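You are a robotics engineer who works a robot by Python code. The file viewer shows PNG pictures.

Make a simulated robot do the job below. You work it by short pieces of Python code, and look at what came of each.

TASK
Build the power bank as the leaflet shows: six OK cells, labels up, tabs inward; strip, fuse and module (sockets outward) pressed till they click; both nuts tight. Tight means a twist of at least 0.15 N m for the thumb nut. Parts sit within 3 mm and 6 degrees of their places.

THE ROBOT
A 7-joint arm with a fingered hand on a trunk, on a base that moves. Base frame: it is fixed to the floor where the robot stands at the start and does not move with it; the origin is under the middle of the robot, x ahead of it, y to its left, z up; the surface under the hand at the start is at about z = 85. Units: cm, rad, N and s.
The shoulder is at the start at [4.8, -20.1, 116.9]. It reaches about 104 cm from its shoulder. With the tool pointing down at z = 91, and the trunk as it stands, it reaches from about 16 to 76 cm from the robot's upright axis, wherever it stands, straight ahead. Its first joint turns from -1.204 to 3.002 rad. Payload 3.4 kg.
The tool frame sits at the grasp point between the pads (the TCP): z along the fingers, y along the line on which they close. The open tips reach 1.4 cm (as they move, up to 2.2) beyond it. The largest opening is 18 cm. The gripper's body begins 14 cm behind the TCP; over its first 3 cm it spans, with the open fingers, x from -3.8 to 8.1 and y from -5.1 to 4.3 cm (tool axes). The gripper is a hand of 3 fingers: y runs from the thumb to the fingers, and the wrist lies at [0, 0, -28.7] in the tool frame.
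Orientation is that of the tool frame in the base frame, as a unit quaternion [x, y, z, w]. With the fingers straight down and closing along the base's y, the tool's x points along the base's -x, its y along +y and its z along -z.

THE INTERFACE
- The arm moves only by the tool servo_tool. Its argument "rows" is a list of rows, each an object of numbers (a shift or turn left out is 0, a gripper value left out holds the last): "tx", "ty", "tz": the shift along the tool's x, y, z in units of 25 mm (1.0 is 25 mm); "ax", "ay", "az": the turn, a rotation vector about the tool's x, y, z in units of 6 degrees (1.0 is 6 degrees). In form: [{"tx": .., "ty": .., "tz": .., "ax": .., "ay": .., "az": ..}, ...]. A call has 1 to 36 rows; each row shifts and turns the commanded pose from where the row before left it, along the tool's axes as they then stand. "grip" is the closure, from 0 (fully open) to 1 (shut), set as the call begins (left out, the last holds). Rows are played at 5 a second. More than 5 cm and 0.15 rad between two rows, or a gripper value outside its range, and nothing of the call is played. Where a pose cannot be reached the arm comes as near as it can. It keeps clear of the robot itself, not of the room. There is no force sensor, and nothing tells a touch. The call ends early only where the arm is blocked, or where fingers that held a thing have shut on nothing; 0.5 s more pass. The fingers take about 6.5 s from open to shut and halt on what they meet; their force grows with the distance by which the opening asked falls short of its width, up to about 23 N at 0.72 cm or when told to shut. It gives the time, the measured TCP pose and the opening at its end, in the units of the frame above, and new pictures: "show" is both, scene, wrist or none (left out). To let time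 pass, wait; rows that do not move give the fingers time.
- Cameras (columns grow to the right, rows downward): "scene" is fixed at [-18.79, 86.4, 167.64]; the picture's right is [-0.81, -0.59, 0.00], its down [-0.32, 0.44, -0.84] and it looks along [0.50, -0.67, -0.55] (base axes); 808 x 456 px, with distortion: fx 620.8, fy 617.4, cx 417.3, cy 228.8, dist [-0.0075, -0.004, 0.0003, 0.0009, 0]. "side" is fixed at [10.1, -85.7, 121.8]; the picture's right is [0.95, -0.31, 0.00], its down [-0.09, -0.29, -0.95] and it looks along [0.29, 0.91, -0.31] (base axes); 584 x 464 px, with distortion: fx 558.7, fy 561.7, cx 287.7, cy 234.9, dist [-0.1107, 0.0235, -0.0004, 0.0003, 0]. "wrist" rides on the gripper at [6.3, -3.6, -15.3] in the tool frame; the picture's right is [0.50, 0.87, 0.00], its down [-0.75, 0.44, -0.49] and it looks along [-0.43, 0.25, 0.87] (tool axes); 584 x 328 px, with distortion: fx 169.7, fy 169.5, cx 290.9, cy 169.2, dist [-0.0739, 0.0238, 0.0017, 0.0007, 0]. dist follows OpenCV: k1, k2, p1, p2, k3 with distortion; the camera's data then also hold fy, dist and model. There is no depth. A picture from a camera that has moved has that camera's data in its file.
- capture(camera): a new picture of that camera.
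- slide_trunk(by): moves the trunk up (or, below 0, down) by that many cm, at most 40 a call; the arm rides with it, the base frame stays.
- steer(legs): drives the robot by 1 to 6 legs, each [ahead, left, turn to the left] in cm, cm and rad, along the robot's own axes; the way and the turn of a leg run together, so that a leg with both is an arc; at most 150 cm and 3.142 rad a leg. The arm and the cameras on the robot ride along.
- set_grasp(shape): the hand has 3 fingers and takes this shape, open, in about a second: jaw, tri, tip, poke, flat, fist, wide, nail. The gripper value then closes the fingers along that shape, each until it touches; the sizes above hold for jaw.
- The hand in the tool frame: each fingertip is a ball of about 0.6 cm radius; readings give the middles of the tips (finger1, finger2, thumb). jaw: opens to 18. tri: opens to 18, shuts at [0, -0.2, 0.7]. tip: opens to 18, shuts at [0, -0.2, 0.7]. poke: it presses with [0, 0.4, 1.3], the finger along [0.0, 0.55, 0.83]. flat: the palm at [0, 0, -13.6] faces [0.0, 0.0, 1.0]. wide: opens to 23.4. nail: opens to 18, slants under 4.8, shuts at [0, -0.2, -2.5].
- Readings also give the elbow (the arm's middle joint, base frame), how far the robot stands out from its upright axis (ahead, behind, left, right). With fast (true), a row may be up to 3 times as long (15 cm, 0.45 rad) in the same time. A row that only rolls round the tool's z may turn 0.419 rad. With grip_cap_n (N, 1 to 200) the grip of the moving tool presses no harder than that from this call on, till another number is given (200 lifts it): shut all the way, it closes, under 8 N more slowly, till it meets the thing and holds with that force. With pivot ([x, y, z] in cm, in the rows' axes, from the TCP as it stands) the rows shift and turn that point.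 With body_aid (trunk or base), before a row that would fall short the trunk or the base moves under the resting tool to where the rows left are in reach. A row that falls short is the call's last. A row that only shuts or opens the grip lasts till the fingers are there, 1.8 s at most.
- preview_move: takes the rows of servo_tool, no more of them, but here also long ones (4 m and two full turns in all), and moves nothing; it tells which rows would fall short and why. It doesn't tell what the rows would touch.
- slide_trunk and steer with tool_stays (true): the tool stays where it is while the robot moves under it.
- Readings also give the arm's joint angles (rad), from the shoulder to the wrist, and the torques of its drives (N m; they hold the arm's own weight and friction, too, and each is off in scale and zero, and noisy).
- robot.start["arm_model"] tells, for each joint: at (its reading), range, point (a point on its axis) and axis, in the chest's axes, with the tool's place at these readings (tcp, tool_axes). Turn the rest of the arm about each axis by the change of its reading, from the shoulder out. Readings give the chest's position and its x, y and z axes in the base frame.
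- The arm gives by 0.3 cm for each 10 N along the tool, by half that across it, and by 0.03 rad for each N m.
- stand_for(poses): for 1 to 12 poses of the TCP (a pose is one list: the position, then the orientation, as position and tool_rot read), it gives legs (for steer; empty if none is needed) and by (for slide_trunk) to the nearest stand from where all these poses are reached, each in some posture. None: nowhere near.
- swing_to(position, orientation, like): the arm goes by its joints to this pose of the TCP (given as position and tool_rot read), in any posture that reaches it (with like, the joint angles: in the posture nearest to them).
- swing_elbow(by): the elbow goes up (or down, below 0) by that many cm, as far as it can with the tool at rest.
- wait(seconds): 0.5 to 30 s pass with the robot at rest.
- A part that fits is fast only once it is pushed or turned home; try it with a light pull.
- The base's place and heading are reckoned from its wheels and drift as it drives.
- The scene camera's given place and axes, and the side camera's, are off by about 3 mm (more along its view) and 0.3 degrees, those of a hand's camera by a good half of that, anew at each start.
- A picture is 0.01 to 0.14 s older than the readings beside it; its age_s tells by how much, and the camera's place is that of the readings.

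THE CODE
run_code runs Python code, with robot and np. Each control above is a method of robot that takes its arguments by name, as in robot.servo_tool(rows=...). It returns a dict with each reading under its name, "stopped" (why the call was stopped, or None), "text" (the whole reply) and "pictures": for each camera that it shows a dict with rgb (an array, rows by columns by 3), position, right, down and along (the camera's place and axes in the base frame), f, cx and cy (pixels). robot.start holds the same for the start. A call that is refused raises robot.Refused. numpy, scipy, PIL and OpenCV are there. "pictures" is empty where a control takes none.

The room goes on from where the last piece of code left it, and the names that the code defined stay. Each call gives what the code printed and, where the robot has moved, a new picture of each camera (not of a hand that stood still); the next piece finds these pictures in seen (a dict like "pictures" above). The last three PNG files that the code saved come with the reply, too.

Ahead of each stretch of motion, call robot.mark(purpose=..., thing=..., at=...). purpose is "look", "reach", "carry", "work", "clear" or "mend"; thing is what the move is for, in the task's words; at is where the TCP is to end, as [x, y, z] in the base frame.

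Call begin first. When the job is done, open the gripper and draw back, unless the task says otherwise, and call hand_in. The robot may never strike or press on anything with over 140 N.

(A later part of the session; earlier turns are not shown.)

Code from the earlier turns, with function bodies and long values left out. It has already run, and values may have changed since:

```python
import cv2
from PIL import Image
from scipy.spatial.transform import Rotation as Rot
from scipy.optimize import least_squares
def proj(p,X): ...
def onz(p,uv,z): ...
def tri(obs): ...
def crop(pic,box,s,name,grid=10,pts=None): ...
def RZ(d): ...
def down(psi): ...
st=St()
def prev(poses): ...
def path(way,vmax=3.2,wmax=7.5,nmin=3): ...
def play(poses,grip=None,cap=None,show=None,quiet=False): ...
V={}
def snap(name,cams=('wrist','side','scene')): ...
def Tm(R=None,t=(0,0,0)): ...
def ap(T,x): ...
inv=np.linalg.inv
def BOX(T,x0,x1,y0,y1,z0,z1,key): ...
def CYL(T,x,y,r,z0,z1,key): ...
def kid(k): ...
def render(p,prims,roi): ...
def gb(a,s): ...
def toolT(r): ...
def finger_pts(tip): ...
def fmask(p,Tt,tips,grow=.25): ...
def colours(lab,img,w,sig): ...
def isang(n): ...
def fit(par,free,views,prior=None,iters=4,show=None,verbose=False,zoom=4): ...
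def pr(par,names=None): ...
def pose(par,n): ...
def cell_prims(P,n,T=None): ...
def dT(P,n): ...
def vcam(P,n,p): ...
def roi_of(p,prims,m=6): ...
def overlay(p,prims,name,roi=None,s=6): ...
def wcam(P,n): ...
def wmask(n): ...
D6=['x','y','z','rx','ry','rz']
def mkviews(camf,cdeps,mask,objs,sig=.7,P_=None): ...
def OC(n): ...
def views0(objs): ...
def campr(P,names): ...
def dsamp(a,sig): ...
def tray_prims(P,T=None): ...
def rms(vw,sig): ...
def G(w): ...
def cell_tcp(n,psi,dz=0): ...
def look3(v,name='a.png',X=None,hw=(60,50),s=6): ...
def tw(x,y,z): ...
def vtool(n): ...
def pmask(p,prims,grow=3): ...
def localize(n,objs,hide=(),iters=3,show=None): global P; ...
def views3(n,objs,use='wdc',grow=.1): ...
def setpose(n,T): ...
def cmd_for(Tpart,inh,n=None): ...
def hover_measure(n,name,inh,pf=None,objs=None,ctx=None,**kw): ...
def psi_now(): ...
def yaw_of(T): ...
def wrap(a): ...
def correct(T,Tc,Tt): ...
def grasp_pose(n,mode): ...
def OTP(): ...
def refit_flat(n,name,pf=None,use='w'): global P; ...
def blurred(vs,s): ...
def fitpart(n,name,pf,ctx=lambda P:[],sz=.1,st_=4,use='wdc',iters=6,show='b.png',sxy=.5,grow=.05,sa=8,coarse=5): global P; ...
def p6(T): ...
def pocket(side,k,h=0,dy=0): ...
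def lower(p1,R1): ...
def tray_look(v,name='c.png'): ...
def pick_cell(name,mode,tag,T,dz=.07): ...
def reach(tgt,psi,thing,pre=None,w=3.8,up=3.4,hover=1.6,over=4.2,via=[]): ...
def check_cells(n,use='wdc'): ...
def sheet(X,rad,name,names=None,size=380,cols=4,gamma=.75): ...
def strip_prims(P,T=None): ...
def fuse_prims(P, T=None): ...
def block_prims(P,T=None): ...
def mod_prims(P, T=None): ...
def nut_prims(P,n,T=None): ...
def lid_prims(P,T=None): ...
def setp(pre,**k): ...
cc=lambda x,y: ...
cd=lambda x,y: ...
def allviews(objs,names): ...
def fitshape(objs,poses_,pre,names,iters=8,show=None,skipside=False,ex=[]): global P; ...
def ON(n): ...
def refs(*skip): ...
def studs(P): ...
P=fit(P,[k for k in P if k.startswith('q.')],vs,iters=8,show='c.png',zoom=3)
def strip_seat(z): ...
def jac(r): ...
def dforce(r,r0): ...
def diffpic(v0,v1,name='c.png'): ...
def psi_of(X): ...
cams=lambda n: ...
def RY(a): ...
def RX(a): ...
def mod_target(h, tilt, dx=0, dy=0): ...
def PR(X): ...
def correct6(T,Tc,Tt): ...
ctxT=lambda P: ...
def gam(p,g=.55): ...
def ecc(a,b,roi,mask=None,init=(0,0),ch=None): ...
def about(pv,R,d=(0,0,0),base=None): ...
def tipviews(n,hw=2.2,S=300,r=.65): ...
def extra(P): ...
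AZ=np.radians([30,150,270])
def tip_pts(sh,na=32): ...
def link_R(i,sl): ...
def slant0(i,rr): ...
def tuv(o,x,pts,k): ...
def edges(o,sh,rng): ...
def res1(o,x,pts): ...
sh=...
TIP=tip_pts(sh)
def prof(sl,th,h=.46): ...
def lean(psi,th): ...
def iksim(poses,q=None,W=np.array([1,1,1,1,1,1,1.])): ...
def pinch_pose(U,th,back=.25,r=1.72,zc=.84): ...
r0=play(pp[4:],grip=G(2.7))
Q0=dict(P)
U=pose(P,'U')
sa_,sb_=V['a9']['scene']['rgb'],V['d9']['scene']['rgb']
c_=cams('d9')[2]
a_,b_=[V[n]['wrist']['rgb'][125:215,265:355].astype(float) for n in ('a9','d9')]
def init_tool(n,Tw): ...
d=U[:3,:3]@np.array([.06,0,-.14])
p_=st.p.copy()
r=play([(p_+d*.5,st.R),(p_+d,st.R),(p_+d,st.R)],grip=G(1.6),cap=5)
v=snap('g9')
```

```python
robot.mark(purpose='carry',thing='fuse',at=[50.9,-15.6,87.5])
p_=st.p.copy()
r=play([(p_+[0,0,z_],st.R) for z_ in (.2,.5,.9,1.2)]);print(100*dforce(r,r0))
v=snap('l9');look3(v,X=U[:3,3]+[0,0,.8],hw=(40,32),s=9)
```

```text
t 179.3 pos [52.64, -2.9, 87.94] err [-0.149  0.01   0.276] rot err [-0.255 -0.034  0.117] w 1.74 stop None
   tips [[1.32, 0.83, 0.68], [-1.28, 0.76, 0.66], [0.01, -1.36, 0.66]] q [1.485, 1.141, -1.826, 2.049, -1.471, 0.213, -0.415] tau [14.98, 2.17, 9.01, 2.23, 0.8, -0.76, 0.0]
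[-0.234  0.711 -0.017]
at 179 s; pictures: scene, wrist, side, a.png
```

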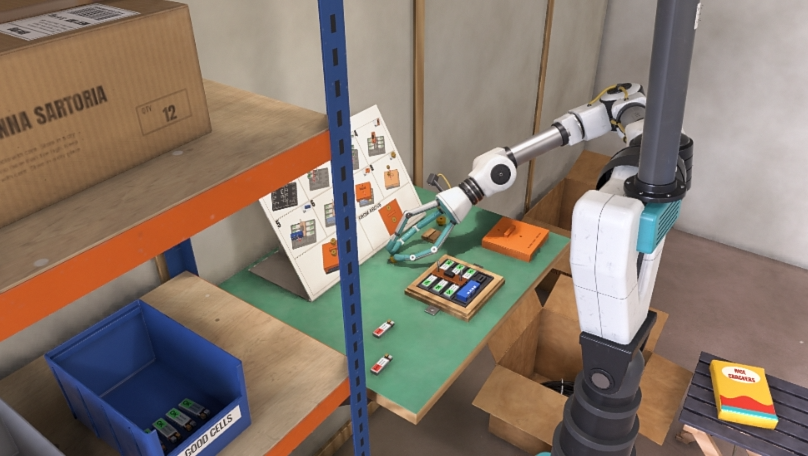

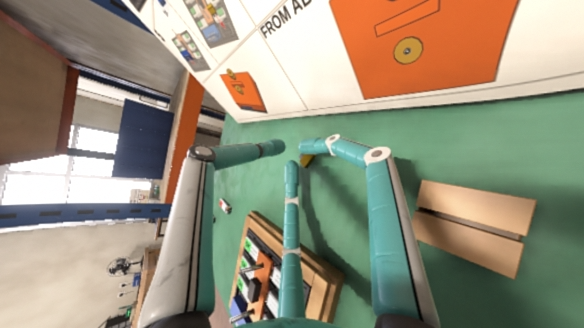

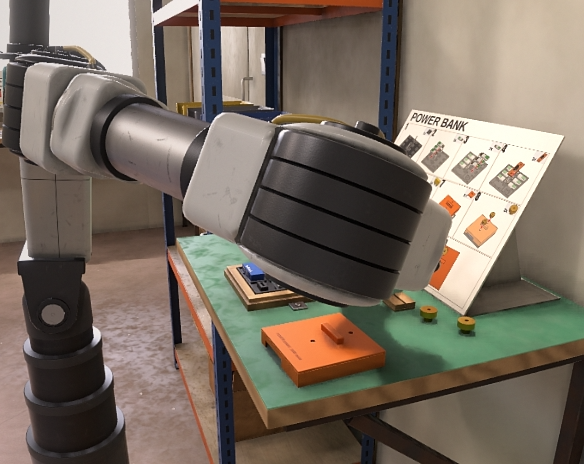

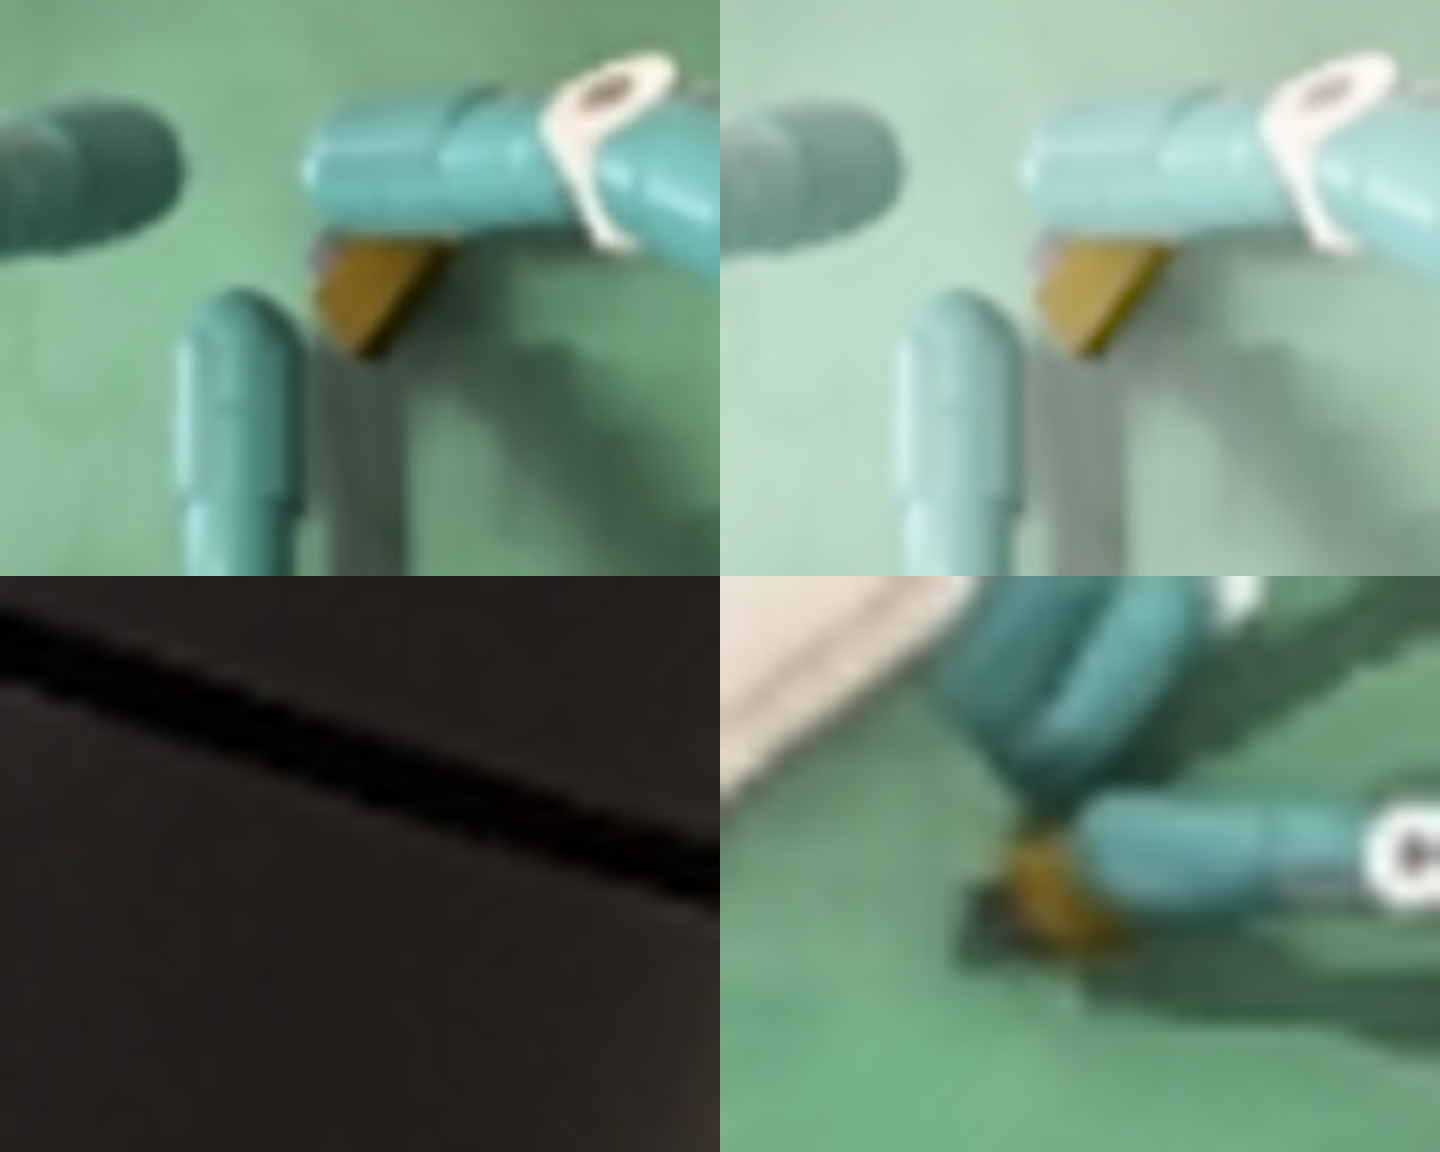

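```python
def fit_tips(n,use=(0,),sl0=None,show=None):
    T_=vtool(n);tips=V[n]['r']['fingertips'];out=[];ims=[]
    for i in range(3):
        vs=[]
        for k,p_ in enumerate(cams(n)[:2]):
            m=fmask(p_,T_,[t for j,t in enumerate(tips) if j!=i],.05)*(k in use);vs.append((p_,gb(p_['rgb'].astype(np.float32),.4),m))
        o=dict(n=n,i=i,T=T_,c=np.array(tips[i],float),sl=slant0(i,np.hypot(*tips[i][:2])) if sl0 is None else sl0[i],x=np.zeros(6),vs=vs)
        def rr(x):
            r_=res1(o,x,TIP);r_[-6:-3]*=.4
            if sl0 is not None: r_[-3]*=.3
            return r_
        for it in range(4):
            o['E']=edges(o,sh,2.2 if it<2 else 1.4);o['x']=least_squares(rr,o['x'],max_nfev=8,x_scale=[.05,.05,.05,3,.3,.3]).x
        out.append((o['c']+o['x'][:3],o['sl']+o['x'][3]))
        col=[]
        for k in (0,1):
            uv=tuv(o,o['x'],TIP,k);u=uv.mean(0);kk=9 if k==0 else 13;M=np.array([[kk,0,200-kk*u[0]],[0,kk,200-kk*u[1]]]);im=cv2.warpAffine(gam(o['vs'][k][0],.7)['rgb'],M,(400,400),flags=cv2.INTER_CUBIC)
            cv2.polylines(im,[cv2.convexHull(((uv-u)*kk+200).astype(np.int32))],True,(255,0,0),1);col.append(im)
        ims.append(np.vstack(col))
    if show: Image.fromarray(np.hstack(ims)).save(show)
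    return out
def tip_world(n,i,t): return ap(vtool(n),t[0]+TIP@link_R(i,t[1]).T)
init_tool('g9',Tm(None,[.03,.05,-.05])@vtool('d9'));init_tool('l9',Tm(None,[.07,.07,.97])@vtool('d9'))
o=[]
for n in ('d9','g9','l9'):
    T=localize(n,refs('U'),iters=6);ft=fit_tips(n)
    refit_flat(n,'U',fuse_prims,use='wc');Un=pose(P,'U')
    for i in (0,1):
        X=ap(inv(Un),tip_world(n,i,ft[i]))+[0,0,.246];print(n,i,ft[i],'centre in fuse',ap(inv(Un)@T,ft[i][0])+[0,0,.246],'bottom',X[:,2].min().round(2))
    o.append(np.vstack([overlay(gam(cams(n)[0],.7),fuse_prims(P),None,(282,135,322,178),15),overlay(gam(cams(n)[2],.7),fuse_prims(P),None,(374,242,414,272),15)]))
Image.fromarray(np.hstack(o)).save('a.png')
for a,b in (('d9','g9'),('g9','l9')):
    print(a,b,[ecc(V[a]['wrist']['rgb'],V[b]['wrist']['rgb'],roi,ch=2,init=i0) for roi,i0 in ([((300,136,316,149),(-4,1)),((284,164,297,180),(0,-4))] if a=='d9' else [((296,138,312,151),(0,0)),((284,160,295,176),(0,0))])])
```

```text
d9.x=-0.107(0.006)  d9.y=-0.206(0.003)  d9.z=0.118(0.014)  d9.rx=-0.323(0.056)  d9.ry=0.047(0.063)  d9.rz=0.175(0.027)
tool [52.663 -3.045 86.923] minus cmd [-0.097 -0.083  0.319]
U.x=52.856(0.030)  U.y=-2.697(0.023)  U.a=60.407(1.504)
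d9 0 (array([1.621, 0.937, 0.684]), np.float64(42.25377634790117)) centre in fuse [-0.272 -1.632  0.854] bottom 0.02
d9 1 (array([-1.731,  0.875,  0.854]), np.float64(47.35106659102362)) centre in fuse [-0.114  1.721  0.8  ] bottom -0.08
g9.x=-0.116(0.005)  g9.y=-0.101(0.003)  g9.z=0.063(0.013)  g9.rx=-0.314(0.053)  g9.ry=0.193(0.062)  g9.rz=0.219(0.023)
tool [52.762 -2.97  86.851] minus cmd [-0.028 -0.06   0.386]
U.x=52.952(0.046)  U.y=-2.553(0.041)  U.a=56.371(2.041)
g9 0 (array([1.206, 0.581, 0.708]), np.float64(44.815635150163295)) centre in fuse [-0.044 -1.256  1.074] bottom 0.23
g9 1 (array([-1.448,  0.621,  0.876]), np.float64(47.42821716370202)) centre in fuse [-0.121  1.399  0.938] bottom 0.06
l9.x=-0.138(0.006)  l9.y=-0.278(0.004)  l9.z=0.051(0.015)  l9.rx=-0.401(0.059)  l9.ry=0.005(0.072)  l9.rz=0.217(0.028)
tool [52.683 -3.021 87.895] minus cmd [-0.106 -0.111  0.23 ]
U.x=52.901(0.032)  U.y=-2.604(0.027)  U.a=59.755(2.011)
l9 0 (array([1.242, 0.782, 0.664]), np.float64(44.15913834790295)) centre in fuse [-0.271 -1.268  1.968] bottom 1.13
l9 1 (array([-1.247,  0.791,  0.757]), np.float64(46.38991602008498)) centre in fuse [-0.239  1.222  1.896] bottom 1.03
d9 g9 [(array([-5.6 ,  2.02]), 0.888), (array([ 0.39, -2.07]), 0.969)]
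g9 l9 [(array([1.83, 0.71]), 0.982), (array([-0.15,  0.1 ]), 0.962)]
at 179 s; pictures: b.png, a.png
```

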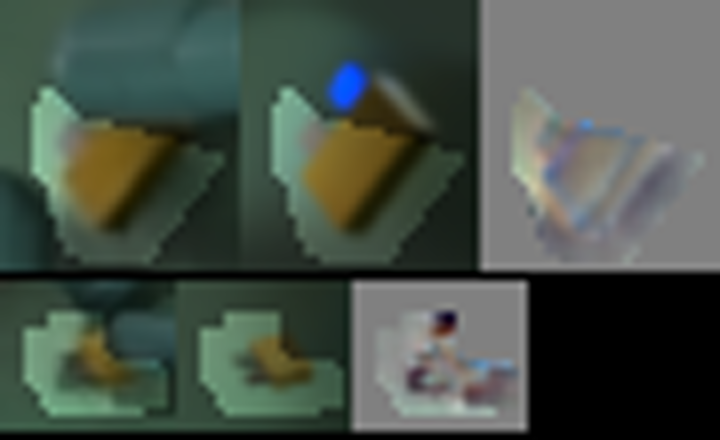

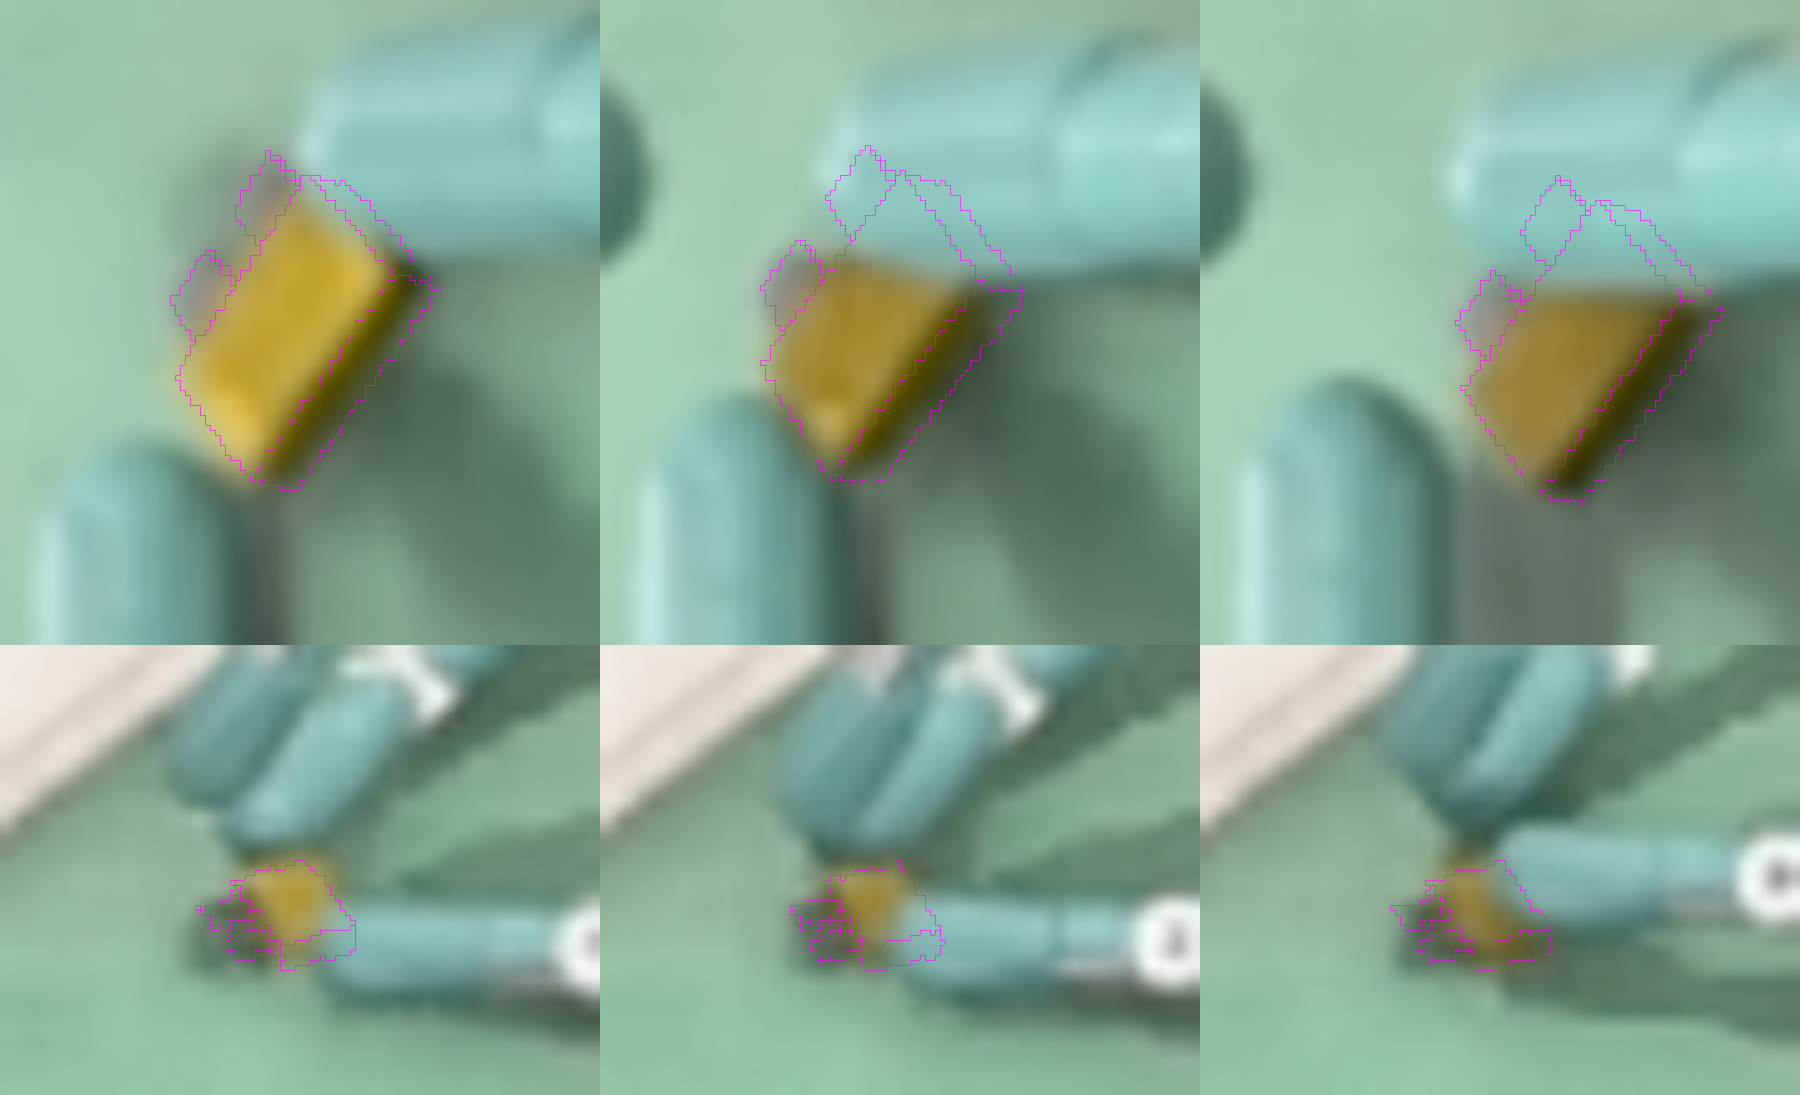

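```python
Ulie=pose(P,'U').copy()
robot.mark(purpose='mend',thing='fuse',at=[52.5,-3.3,83.2])
pp=path([(st.p+[-.3,0,2],lean(146,54)),([48.6,-3.3,93],down(90))],vmax=1.9,wmax=6.5);print(len(pp),prev(pp)['text'])
play(pp)
r=robot.set_grasp(shape='nail');st.last=r;print(r['text'])
v=snap('n0')
```

```text
16 every row is in reach
fingertips at the last pose, as now bent (base frame): [[47.7, -4.6, 92.5], [47.7, -2.1, 92.5], [49.9, -3.3, 92.5]]
t 183.0 pos [48.41, -3.11, 93.25] err [-0.19  0.19  0.25] rot err [-0.324 -0.162 -0.162] w 1.74 stop None
   tips [[1.32, 0.83, 0.68], [-1.28, 0.76, 0.66], [0.01, -1.36, 0.66]] q [1.927, 0.531, -1.773, 1.768, -1.368, 1.468, 1.208] tau [21.48, -0.43, 9.94, -2.07, 0.81, -0.05, 0.06]
time_s: 183.9
position: [48.45, -3.12, 93.25]
tool_rot: [-0.706, 0.708, -0.001, -0.001]
grip_width: 17.84
shape: nail
fingertips: [[8.19, 4.69, 0.83], [-8.02, 4.61, 0.94], [0.04, -9.48, 0.86]]
joint angles: [1.927, 0.531, -1.773, 1.768, -1.368, 1.468, 1.204]
joint torques: [21.57, 0.85, 9.79, -1.93, 0.8, -0.09, -0.07]
elbow: [38.69, -37.31, 125.6]
trunk travel left (down, up): [-27.6, 26.6]
robot x, y, heading: [0.1, -0.16, 0.003]
stands out: [59.4, 25.5, 23.7, 44.6]
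chest position: [3.21, -0.4, 117.11]
chest axes: [[0.9953, 0.0003, -0.0965], [0.0, 1.0, 0.0032], [0.0965, -0.0032, 0.9953]]
at 184 s; pictures: scene, wrist, side
```

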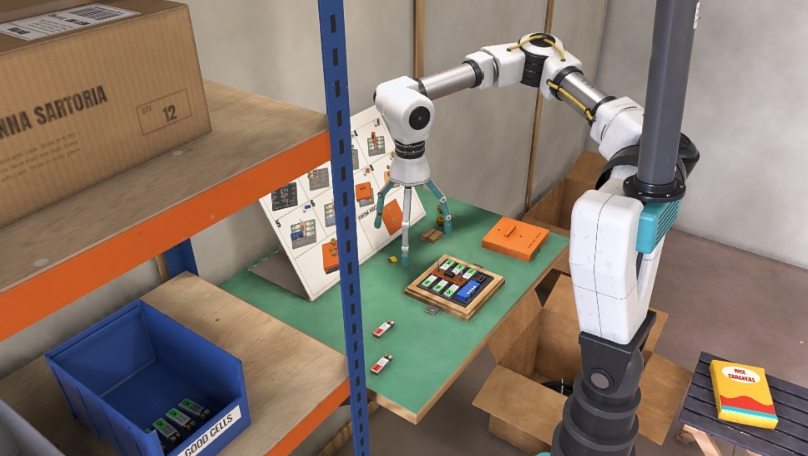

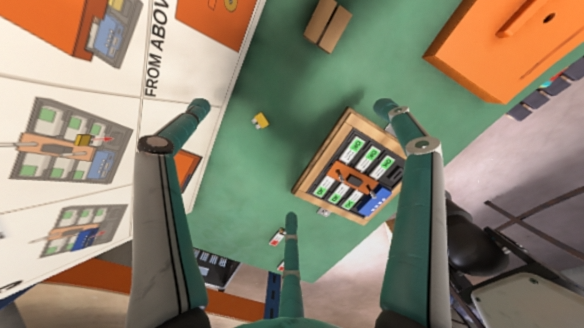

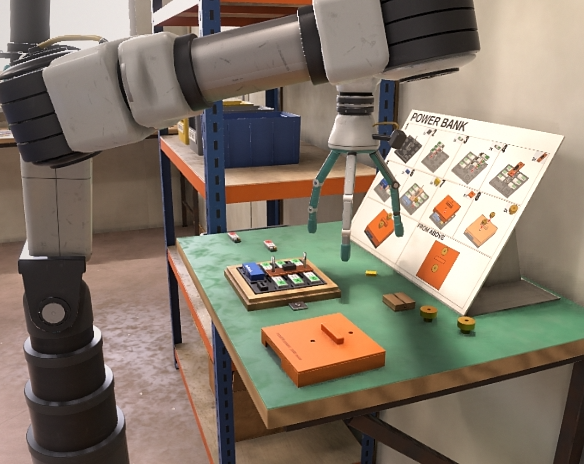

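```python
p0=st.p.copy();p1=np.array([51.6,-3.2,87.0]);u=np.linspace(0,1,29)[1:];u=u*u*(3-2*u)
r0=play([(p0+(p1-p0)*np.array([x,x,x**1.5]),st.R) for x in u],grip=G(3.0),cap=15)
v=snap('n1');w_=v['wrist']
crop(v['side'],(295,150,445,290),8,'a.png');crop(v['scene'],(350,190,450,280),11,'b.png');crop(w_,(150,80,450,300),5,'c.png');
```

```text
t 192.6 pos [51.58, -3.22, 87.28] err [-0.02 -0.02  0.28] rot err [-0.162 -0.    -0.162] w 2.96 stop None
   tips [[1.83, 1.09, -2.49], [-1.79, 1.16, -2.44], [0.01, -2.05, -2.54]] q [1.829, 0.504, -1.813, 1.676, -1.449, 1.4, 1.143] tau [21.94, 0.73, 10.33, -1.36, 0.82, -0.09, -0.11]
at 193 s; pictures: scene, wrist, side, a.png, b.png, c.png
```

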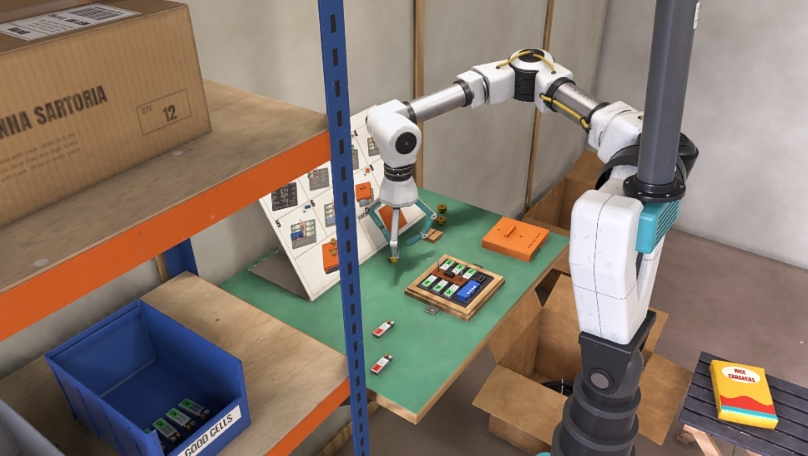

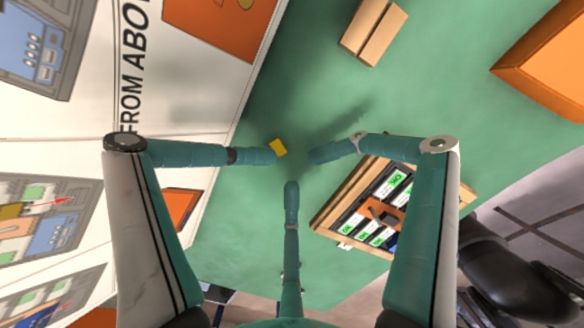

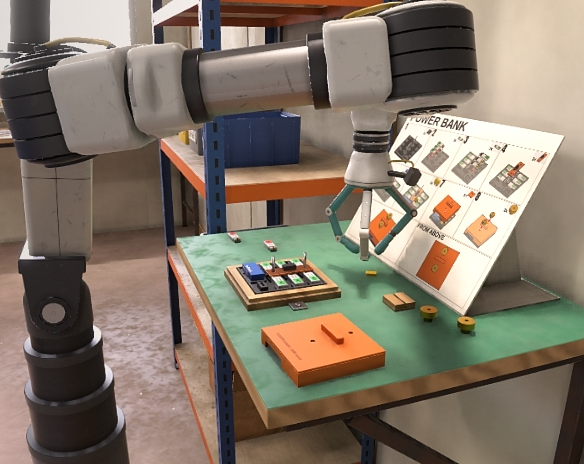

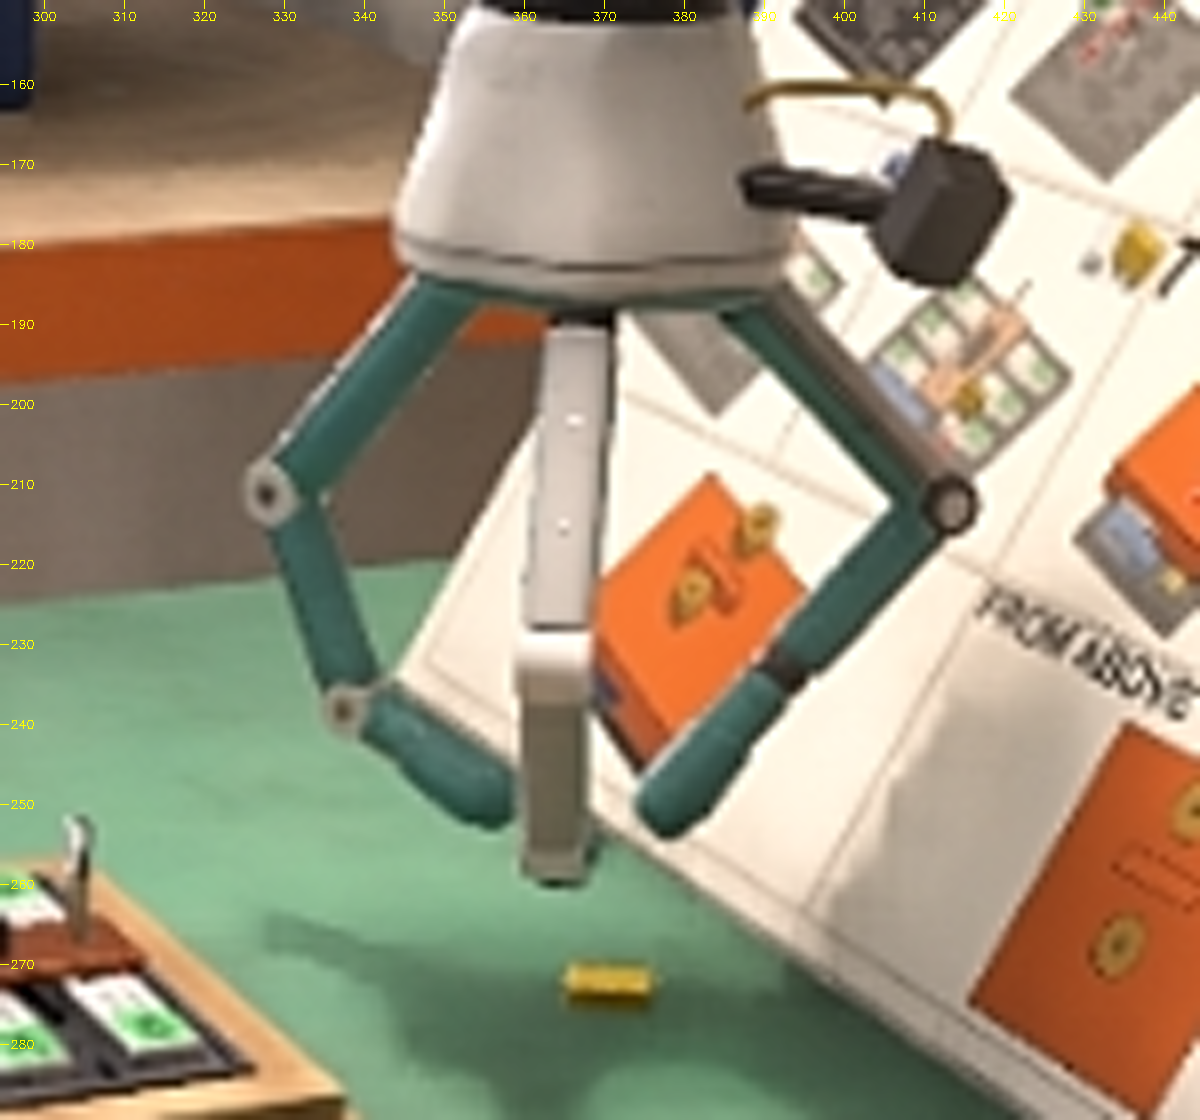

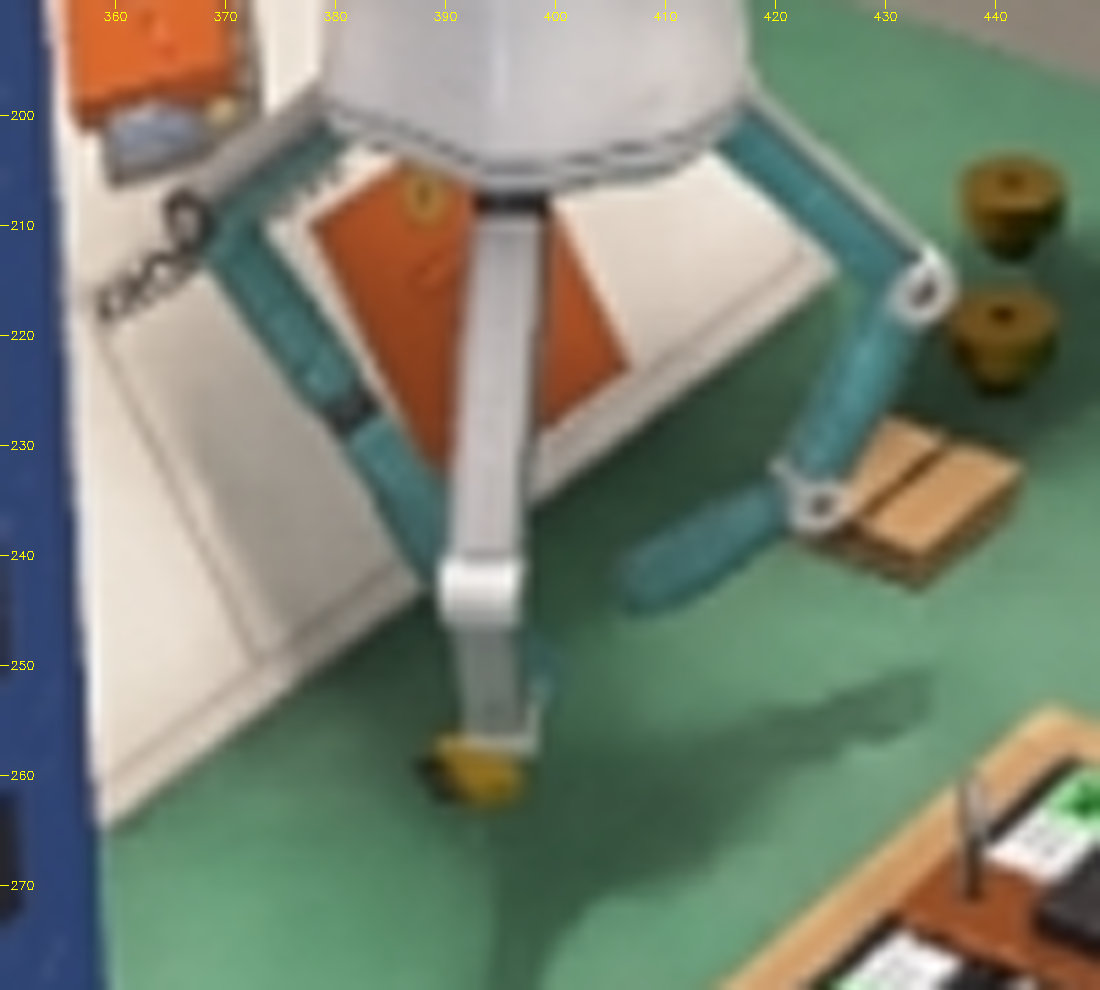

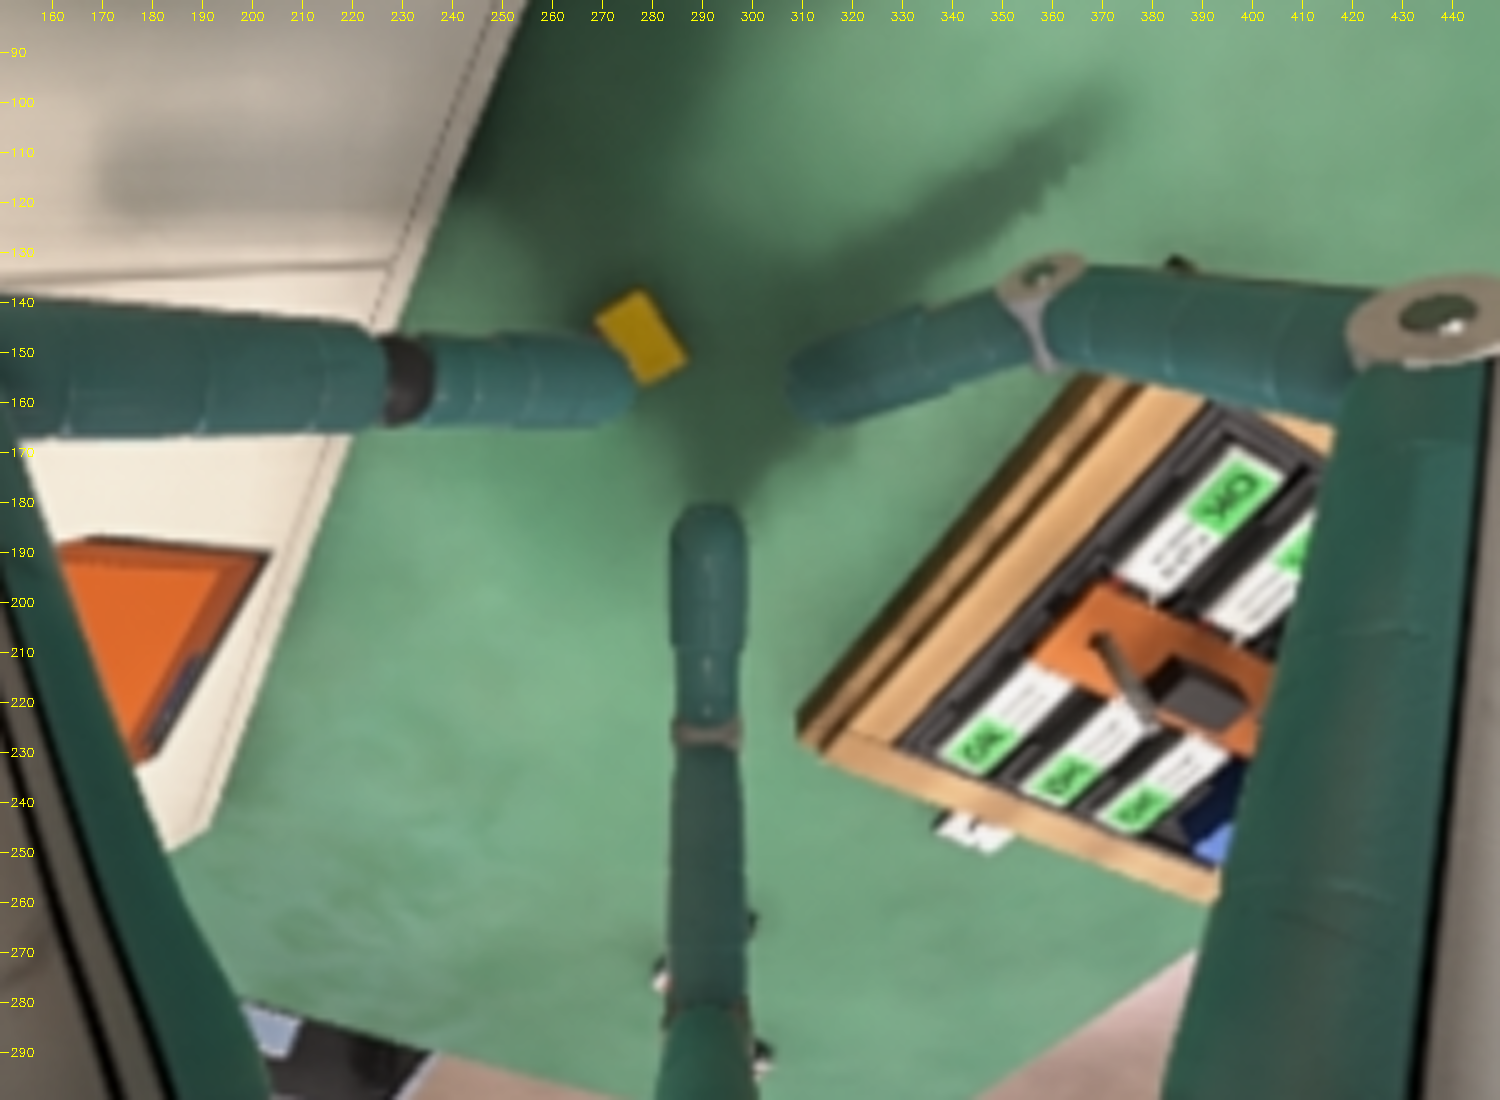

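```python
_fp=finger_pts
def finger_pts(tip):
    tip=np.array(tip,float)
    if tip[2]>-1: return _fp(tip)
    rr=np.hypot(*tip[:2]);i=2 if tip[1]<-.1 and abs(tip[0])<abs(tip[1]) else (0 if tip[0]>0 else 1);u=np.array([np.cos(AZ[i]),np.sin(AZ[i]),0]);Z=np.array([0,0,1.])
    if i==2: return [tip,tip+u*2.6-Z*3.0,u*7.9-Z*9.2,u*3.0-Z*13.8]
    return [tip,tip+u*3.65-Z*1.55,u*7.6-Z*8.9,u*3.0-Z*13.8]
T=localize('n1',refs('U'),iters=6)
w_,d_,c_=cams('n1')
for nm,o in dict(f2d=[(w_,(291,225.5)),(d_,(339,238)),(c_,(394.7,255))],f2m=[(d_,(330,211)),(c_,(393.3,243)),(w_,(291,281))],f1d=[(w_,(358,141)),(d_,(363.5,256.5)),(c_,(423,234))],f1m=[(d_,(363.5,232)),(c_,(432.3,214.5))],thd=[(w_,(231,155.5)),(d_,(392.3,232.7)),(c_,(381,227))],thm=[(d_,(411,212)),(c_,(368,211))]).items():
    X,e=tri(o);Xt=ap(inv(T),X);print(nm,Xt,np.hypot(*Xt[:2]).round(2),e)
ft=fit_tips('n1',use=(0,1),sl0=[68,68,41],show='a.png');print(ft)
refit_flat('n1','U',fuse_prims,use='wd')
T0=localize('n0',refs('U'),iters=6);refit_flat('n0','U',fuse_prims,use='wdc')
for nm,o in dict(a=[(w_,(167.5,190)),(d_,(383.2,208.5))],b=[(cams('n0')[0],(198,155)),(w_,(203.5,189.5))],c=[(cams('n0')[0],(180.5,181)),(w_,(179,230.5))],d=[(d_,(415.7,274.5)),(w_,(251,64)),(cams('n0')[0],(232,52))]).items(): print(nm,tri(o))
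for uv in [(191,245),(228,158),(254,82)]: print(onz(w_,uv,P['W.z']))
```

```text
n1.x=-0.039(0.004)  n1.y=0.014(0.005)  n1.z=0.164(0.010)  n1.rx=0.630(0.024)  n1.ry=-0.009(0.041)  n1.rz=-0.048(0.016)
tool [51.59  -3.232 87.325] minus cmd [-0.01  -0.032  0.325]
f2d [-5.224  2.97  -3.438] 6.01 [array([-0.2,  0.1]), array([ 0.2, -0.2]), array([0.2, 0.2])]
f2m [-7.015  4.033 -7.911] 8.09 [array([0.6, 0.7]), array([0.1, 0.2]), array([0.2, 2.5])]
f1d [ 4.977  2.955 -3.473] 5.79 [array([1.4, 0.2]), array([ 0.3, -0.1]), array([-0.3,  0.3])]
f1m [ 6.799  4.155 -8.295] 7.97 [array([-0.3,  0.3]), array([-0.1, -0.2])]
thd [-0.045 -4.822 -5.092] 4.82 [array([-2.7,  0.7]), array([-0.4,  0.7]), array([ 0.5, -0.3])]
thm [-0.408 -8.424 -8.364] 8.43 [array([-0.9,  1.1]), array([-0.5, -1. ])]
[(array([ 1.835,  1.043, -2.585]), np.float64(73.24253674461892)), (array([-1.782,  1.045, -2.272]), np.float64(58.35434495600222)), (array([-0.011, -2.079, -2.422]), np.float64(45.426837891237916))]
U.x=52.907(0.012)  U.y=-2.623(0.011)  U.a=59.904(0.872)
n0.x=-0.086(0.006)  n0.y=-0.055(0.008)  n0.z=0.110(0.010)  n0.rx=0.390(0.025)  n0.ry=-0.069(0.031)  n0.rz=0.184(0.016)
tool [48.441 -3.116 93.318] minus cmd [-0.159  0.184  0.318]
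U.x=52.828(0.014)  U.y=-2.584(0.012)  U.a=61.351(0.753)
a (array([57.071, -1.075, 95.962]), [array([15.5, 20.2]), array([7.3, 2. ])])
b (array([58.397,  5.862, 86.974]), [array([ 1.5, -0.1]), array([-1.8,  0.3])])
c (array([58.101,  7.145, 91.841]), [array([0.1, 0. ]), array([-0.1,  0. ])])
d (array([58.726, -8.307, 86.36 ]), [array([ 0.1, -0.2]), array([-3.6,  1.1]), array([ 3. , -0.6])])
[57.487 20.545 84.925]
[57.3    1.649 84.925]
[57.924 -7.204 84.925]
at 193 s; pictures: a.png, b.png
```

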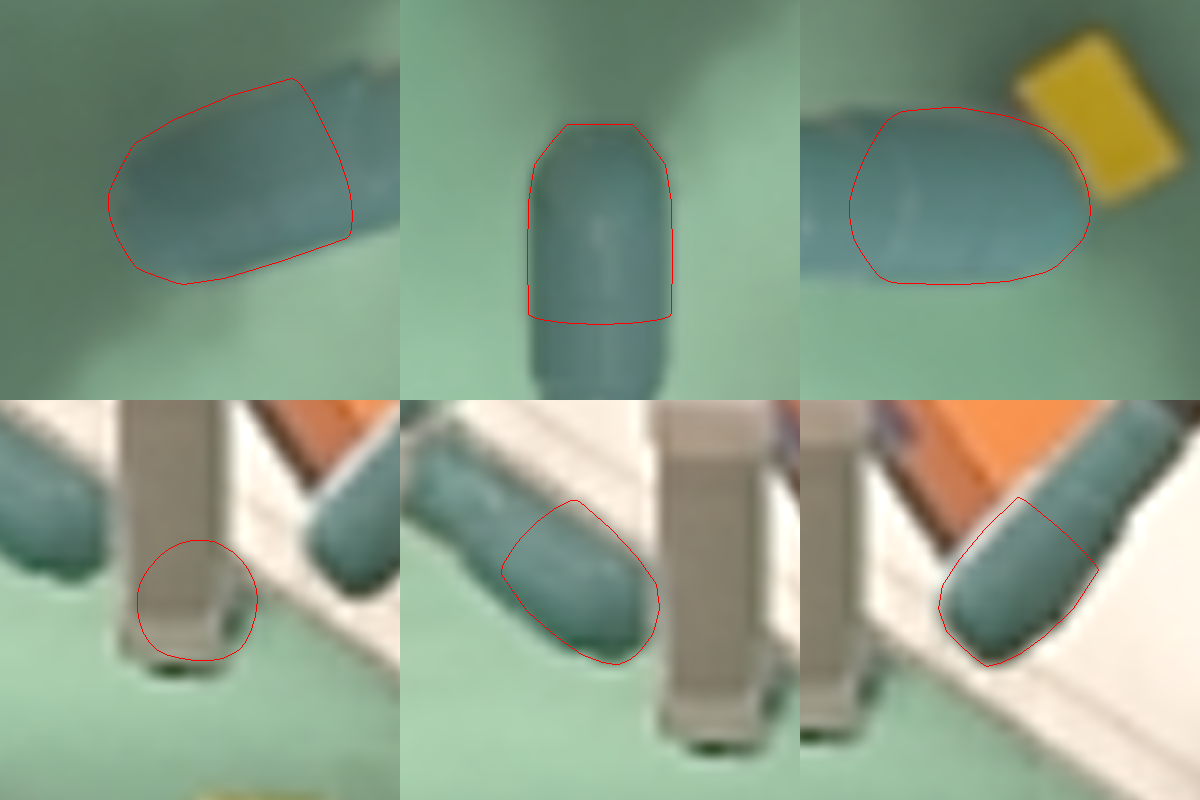

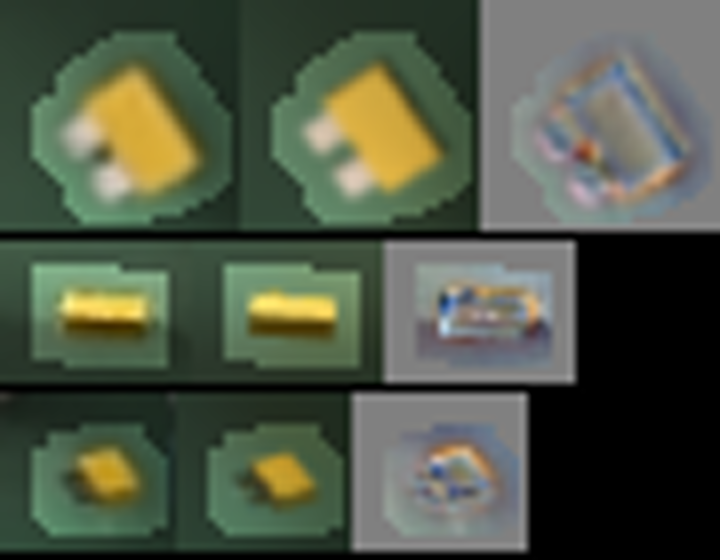

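```python
ys,hs=np.meshgrid(np.arange(8,-16,-.06),np.arange(10,-.6,-.05))
def LP(x): return np.stack([x[0]+x[1]*ys+x[2]*hs,ys,P['W.z']+hs],-1)
LV=[]
for n in ('a9','n0','n1','u8','ur8'):
    if n+'.x' not in P: continue
    p_=wcam(P,n);LV.append((p_,p_['rgb'].astype(np.float32),fmask(p_,vtool(n),V[n]['r']['fingertips'],.2)))
p_=cams('u8')[1];LV.append((p_,p_['rgb'].astype(np.float32),np.ones(p_['rgb'].shape[:2],np.float32)))
def rect(x):
    o=[]
    for p_,im,m in LV:
        uv=proj(p_,LP(x)).astype(np.float32);o.append((cv2.remap(im,uv[...,0],uv[...,1],cv2.INTER_CUBIC),cv2.remap(m,uv[...,0],uv[...,1],cv2.INTER_LINEAR)))
    return o
def cost(x,s):
    o=[]
    for im,m in rect(x):
        m=cv2.erode((m>.99).astype(np.float32),np.ones((9,9)))*(hs>.5);m=m.astype(np.float32);g=im[...,2];g=gb(g*m,s)/(gb(m,s)+1e-3);lo=gb(g*m,s*4)/(gb(m,s*4)+1e-3);o.append((g-lo,m))
    c=0
    for i in range(len(o)):
        for j in range(i):
            m=o[i][1]*o[j][1];a,b=o[i][0]*m,o[j][0]*m;c+=(a*b).sum()/np.sqrt((a*a).sum()*(b*b).sum()+1)
    return -c
from scipy.optimize import minimize
x=np.array([57.8,-.024,.56])
for s in (6,3):
    r_=minimize(cost,x,args=(s,),method='Nelder-Mead',options=dict(initial_simplex=np.vstack([x,x+np.diag([.3,.02,.05])]),maxfev=90));x=r_.x;print(x,r_.fun)
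LEAF=x;o=[np.clip(im,0,255).astype(np.uint8) for im,m in rect(x)]
for im in o: cv2.line(im,(0,200),(400,200),(255,0,0),1)
o+=[o[0]*0]*(6-len(o))
Image.fromarray(cv2.resize(np.vstack([np.hstack(o[i:i+2]) for i in (0,2,4)]),None,fx=2,fy=2)).save('a.png')
P['u.bt']=.08
def fuse_prims(P,T=None):
    T=pose(P,'U') if T is None else T;g=lambda k:P['u.'+k]
    return [BOX(T,-g('l'),g('l'),-g('w'),g('w'),-g('t'),g('t'),'ub')]+[BOX(T,g('l'),g('bl'),s*g('b0'),s*g('b1'),-g('bt'),g('bt'),'ul%d'%s) for s in(1,-1)]
P.update({'V.x':Q0['U.x'],'V.y':Q0['U.y'],'V.a':Q0['U.a']})
fl=lambda nm:(lambda P:fuse_prims(P,Tm(RZ(P[nm+'.a']),[P[nm+'.x'],P[nm+'.y'],P['W.z']+P['u.t']])),[nm,'u'])
P.update({'X.'+k:P['U.'+k] for k in 'xya'})
vs=views3('u8',[fl('V')],'wdc')+views3('n0',[fl('X')],'wdc')+views3('n1',[fl('U')],'w')+views3('d9',[fl('V')],'w')
P=fit(P,[a+'.'+k for a in 'UVX' for k in 'xya']+['u.'+k for k in('l','w','t','bl','b0','b1','bt')],vs,iters=8,show='b.png',zoom=8);pr(P)
```

```text
[57.743 -0.009  0.551] -8.814332008361816
[57.488 -0.019  0.571] -8.92160701751709
U.x=52.908(0.013)  U.y=-2.622(0.013)  U.a=60.073(0.913)  V.x=52.841(0.009)  V.y=-2.719(0.006)  V.a=60.519(0.375)  X.x=52.820(0.014)  X.y=-2.579(0.012)  X.a=60.780(0.673)  u.l=0.605(0.005)  u.w=0.964(0.006)  u.t=0.242(0.005)  u.bl=1.257(0.017)  u.b0=0.183(0.016)  u.b1=0.724(0.017)  u.bt=0.086(0.013)
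at 193 s; pictures: a.png, b.png
```

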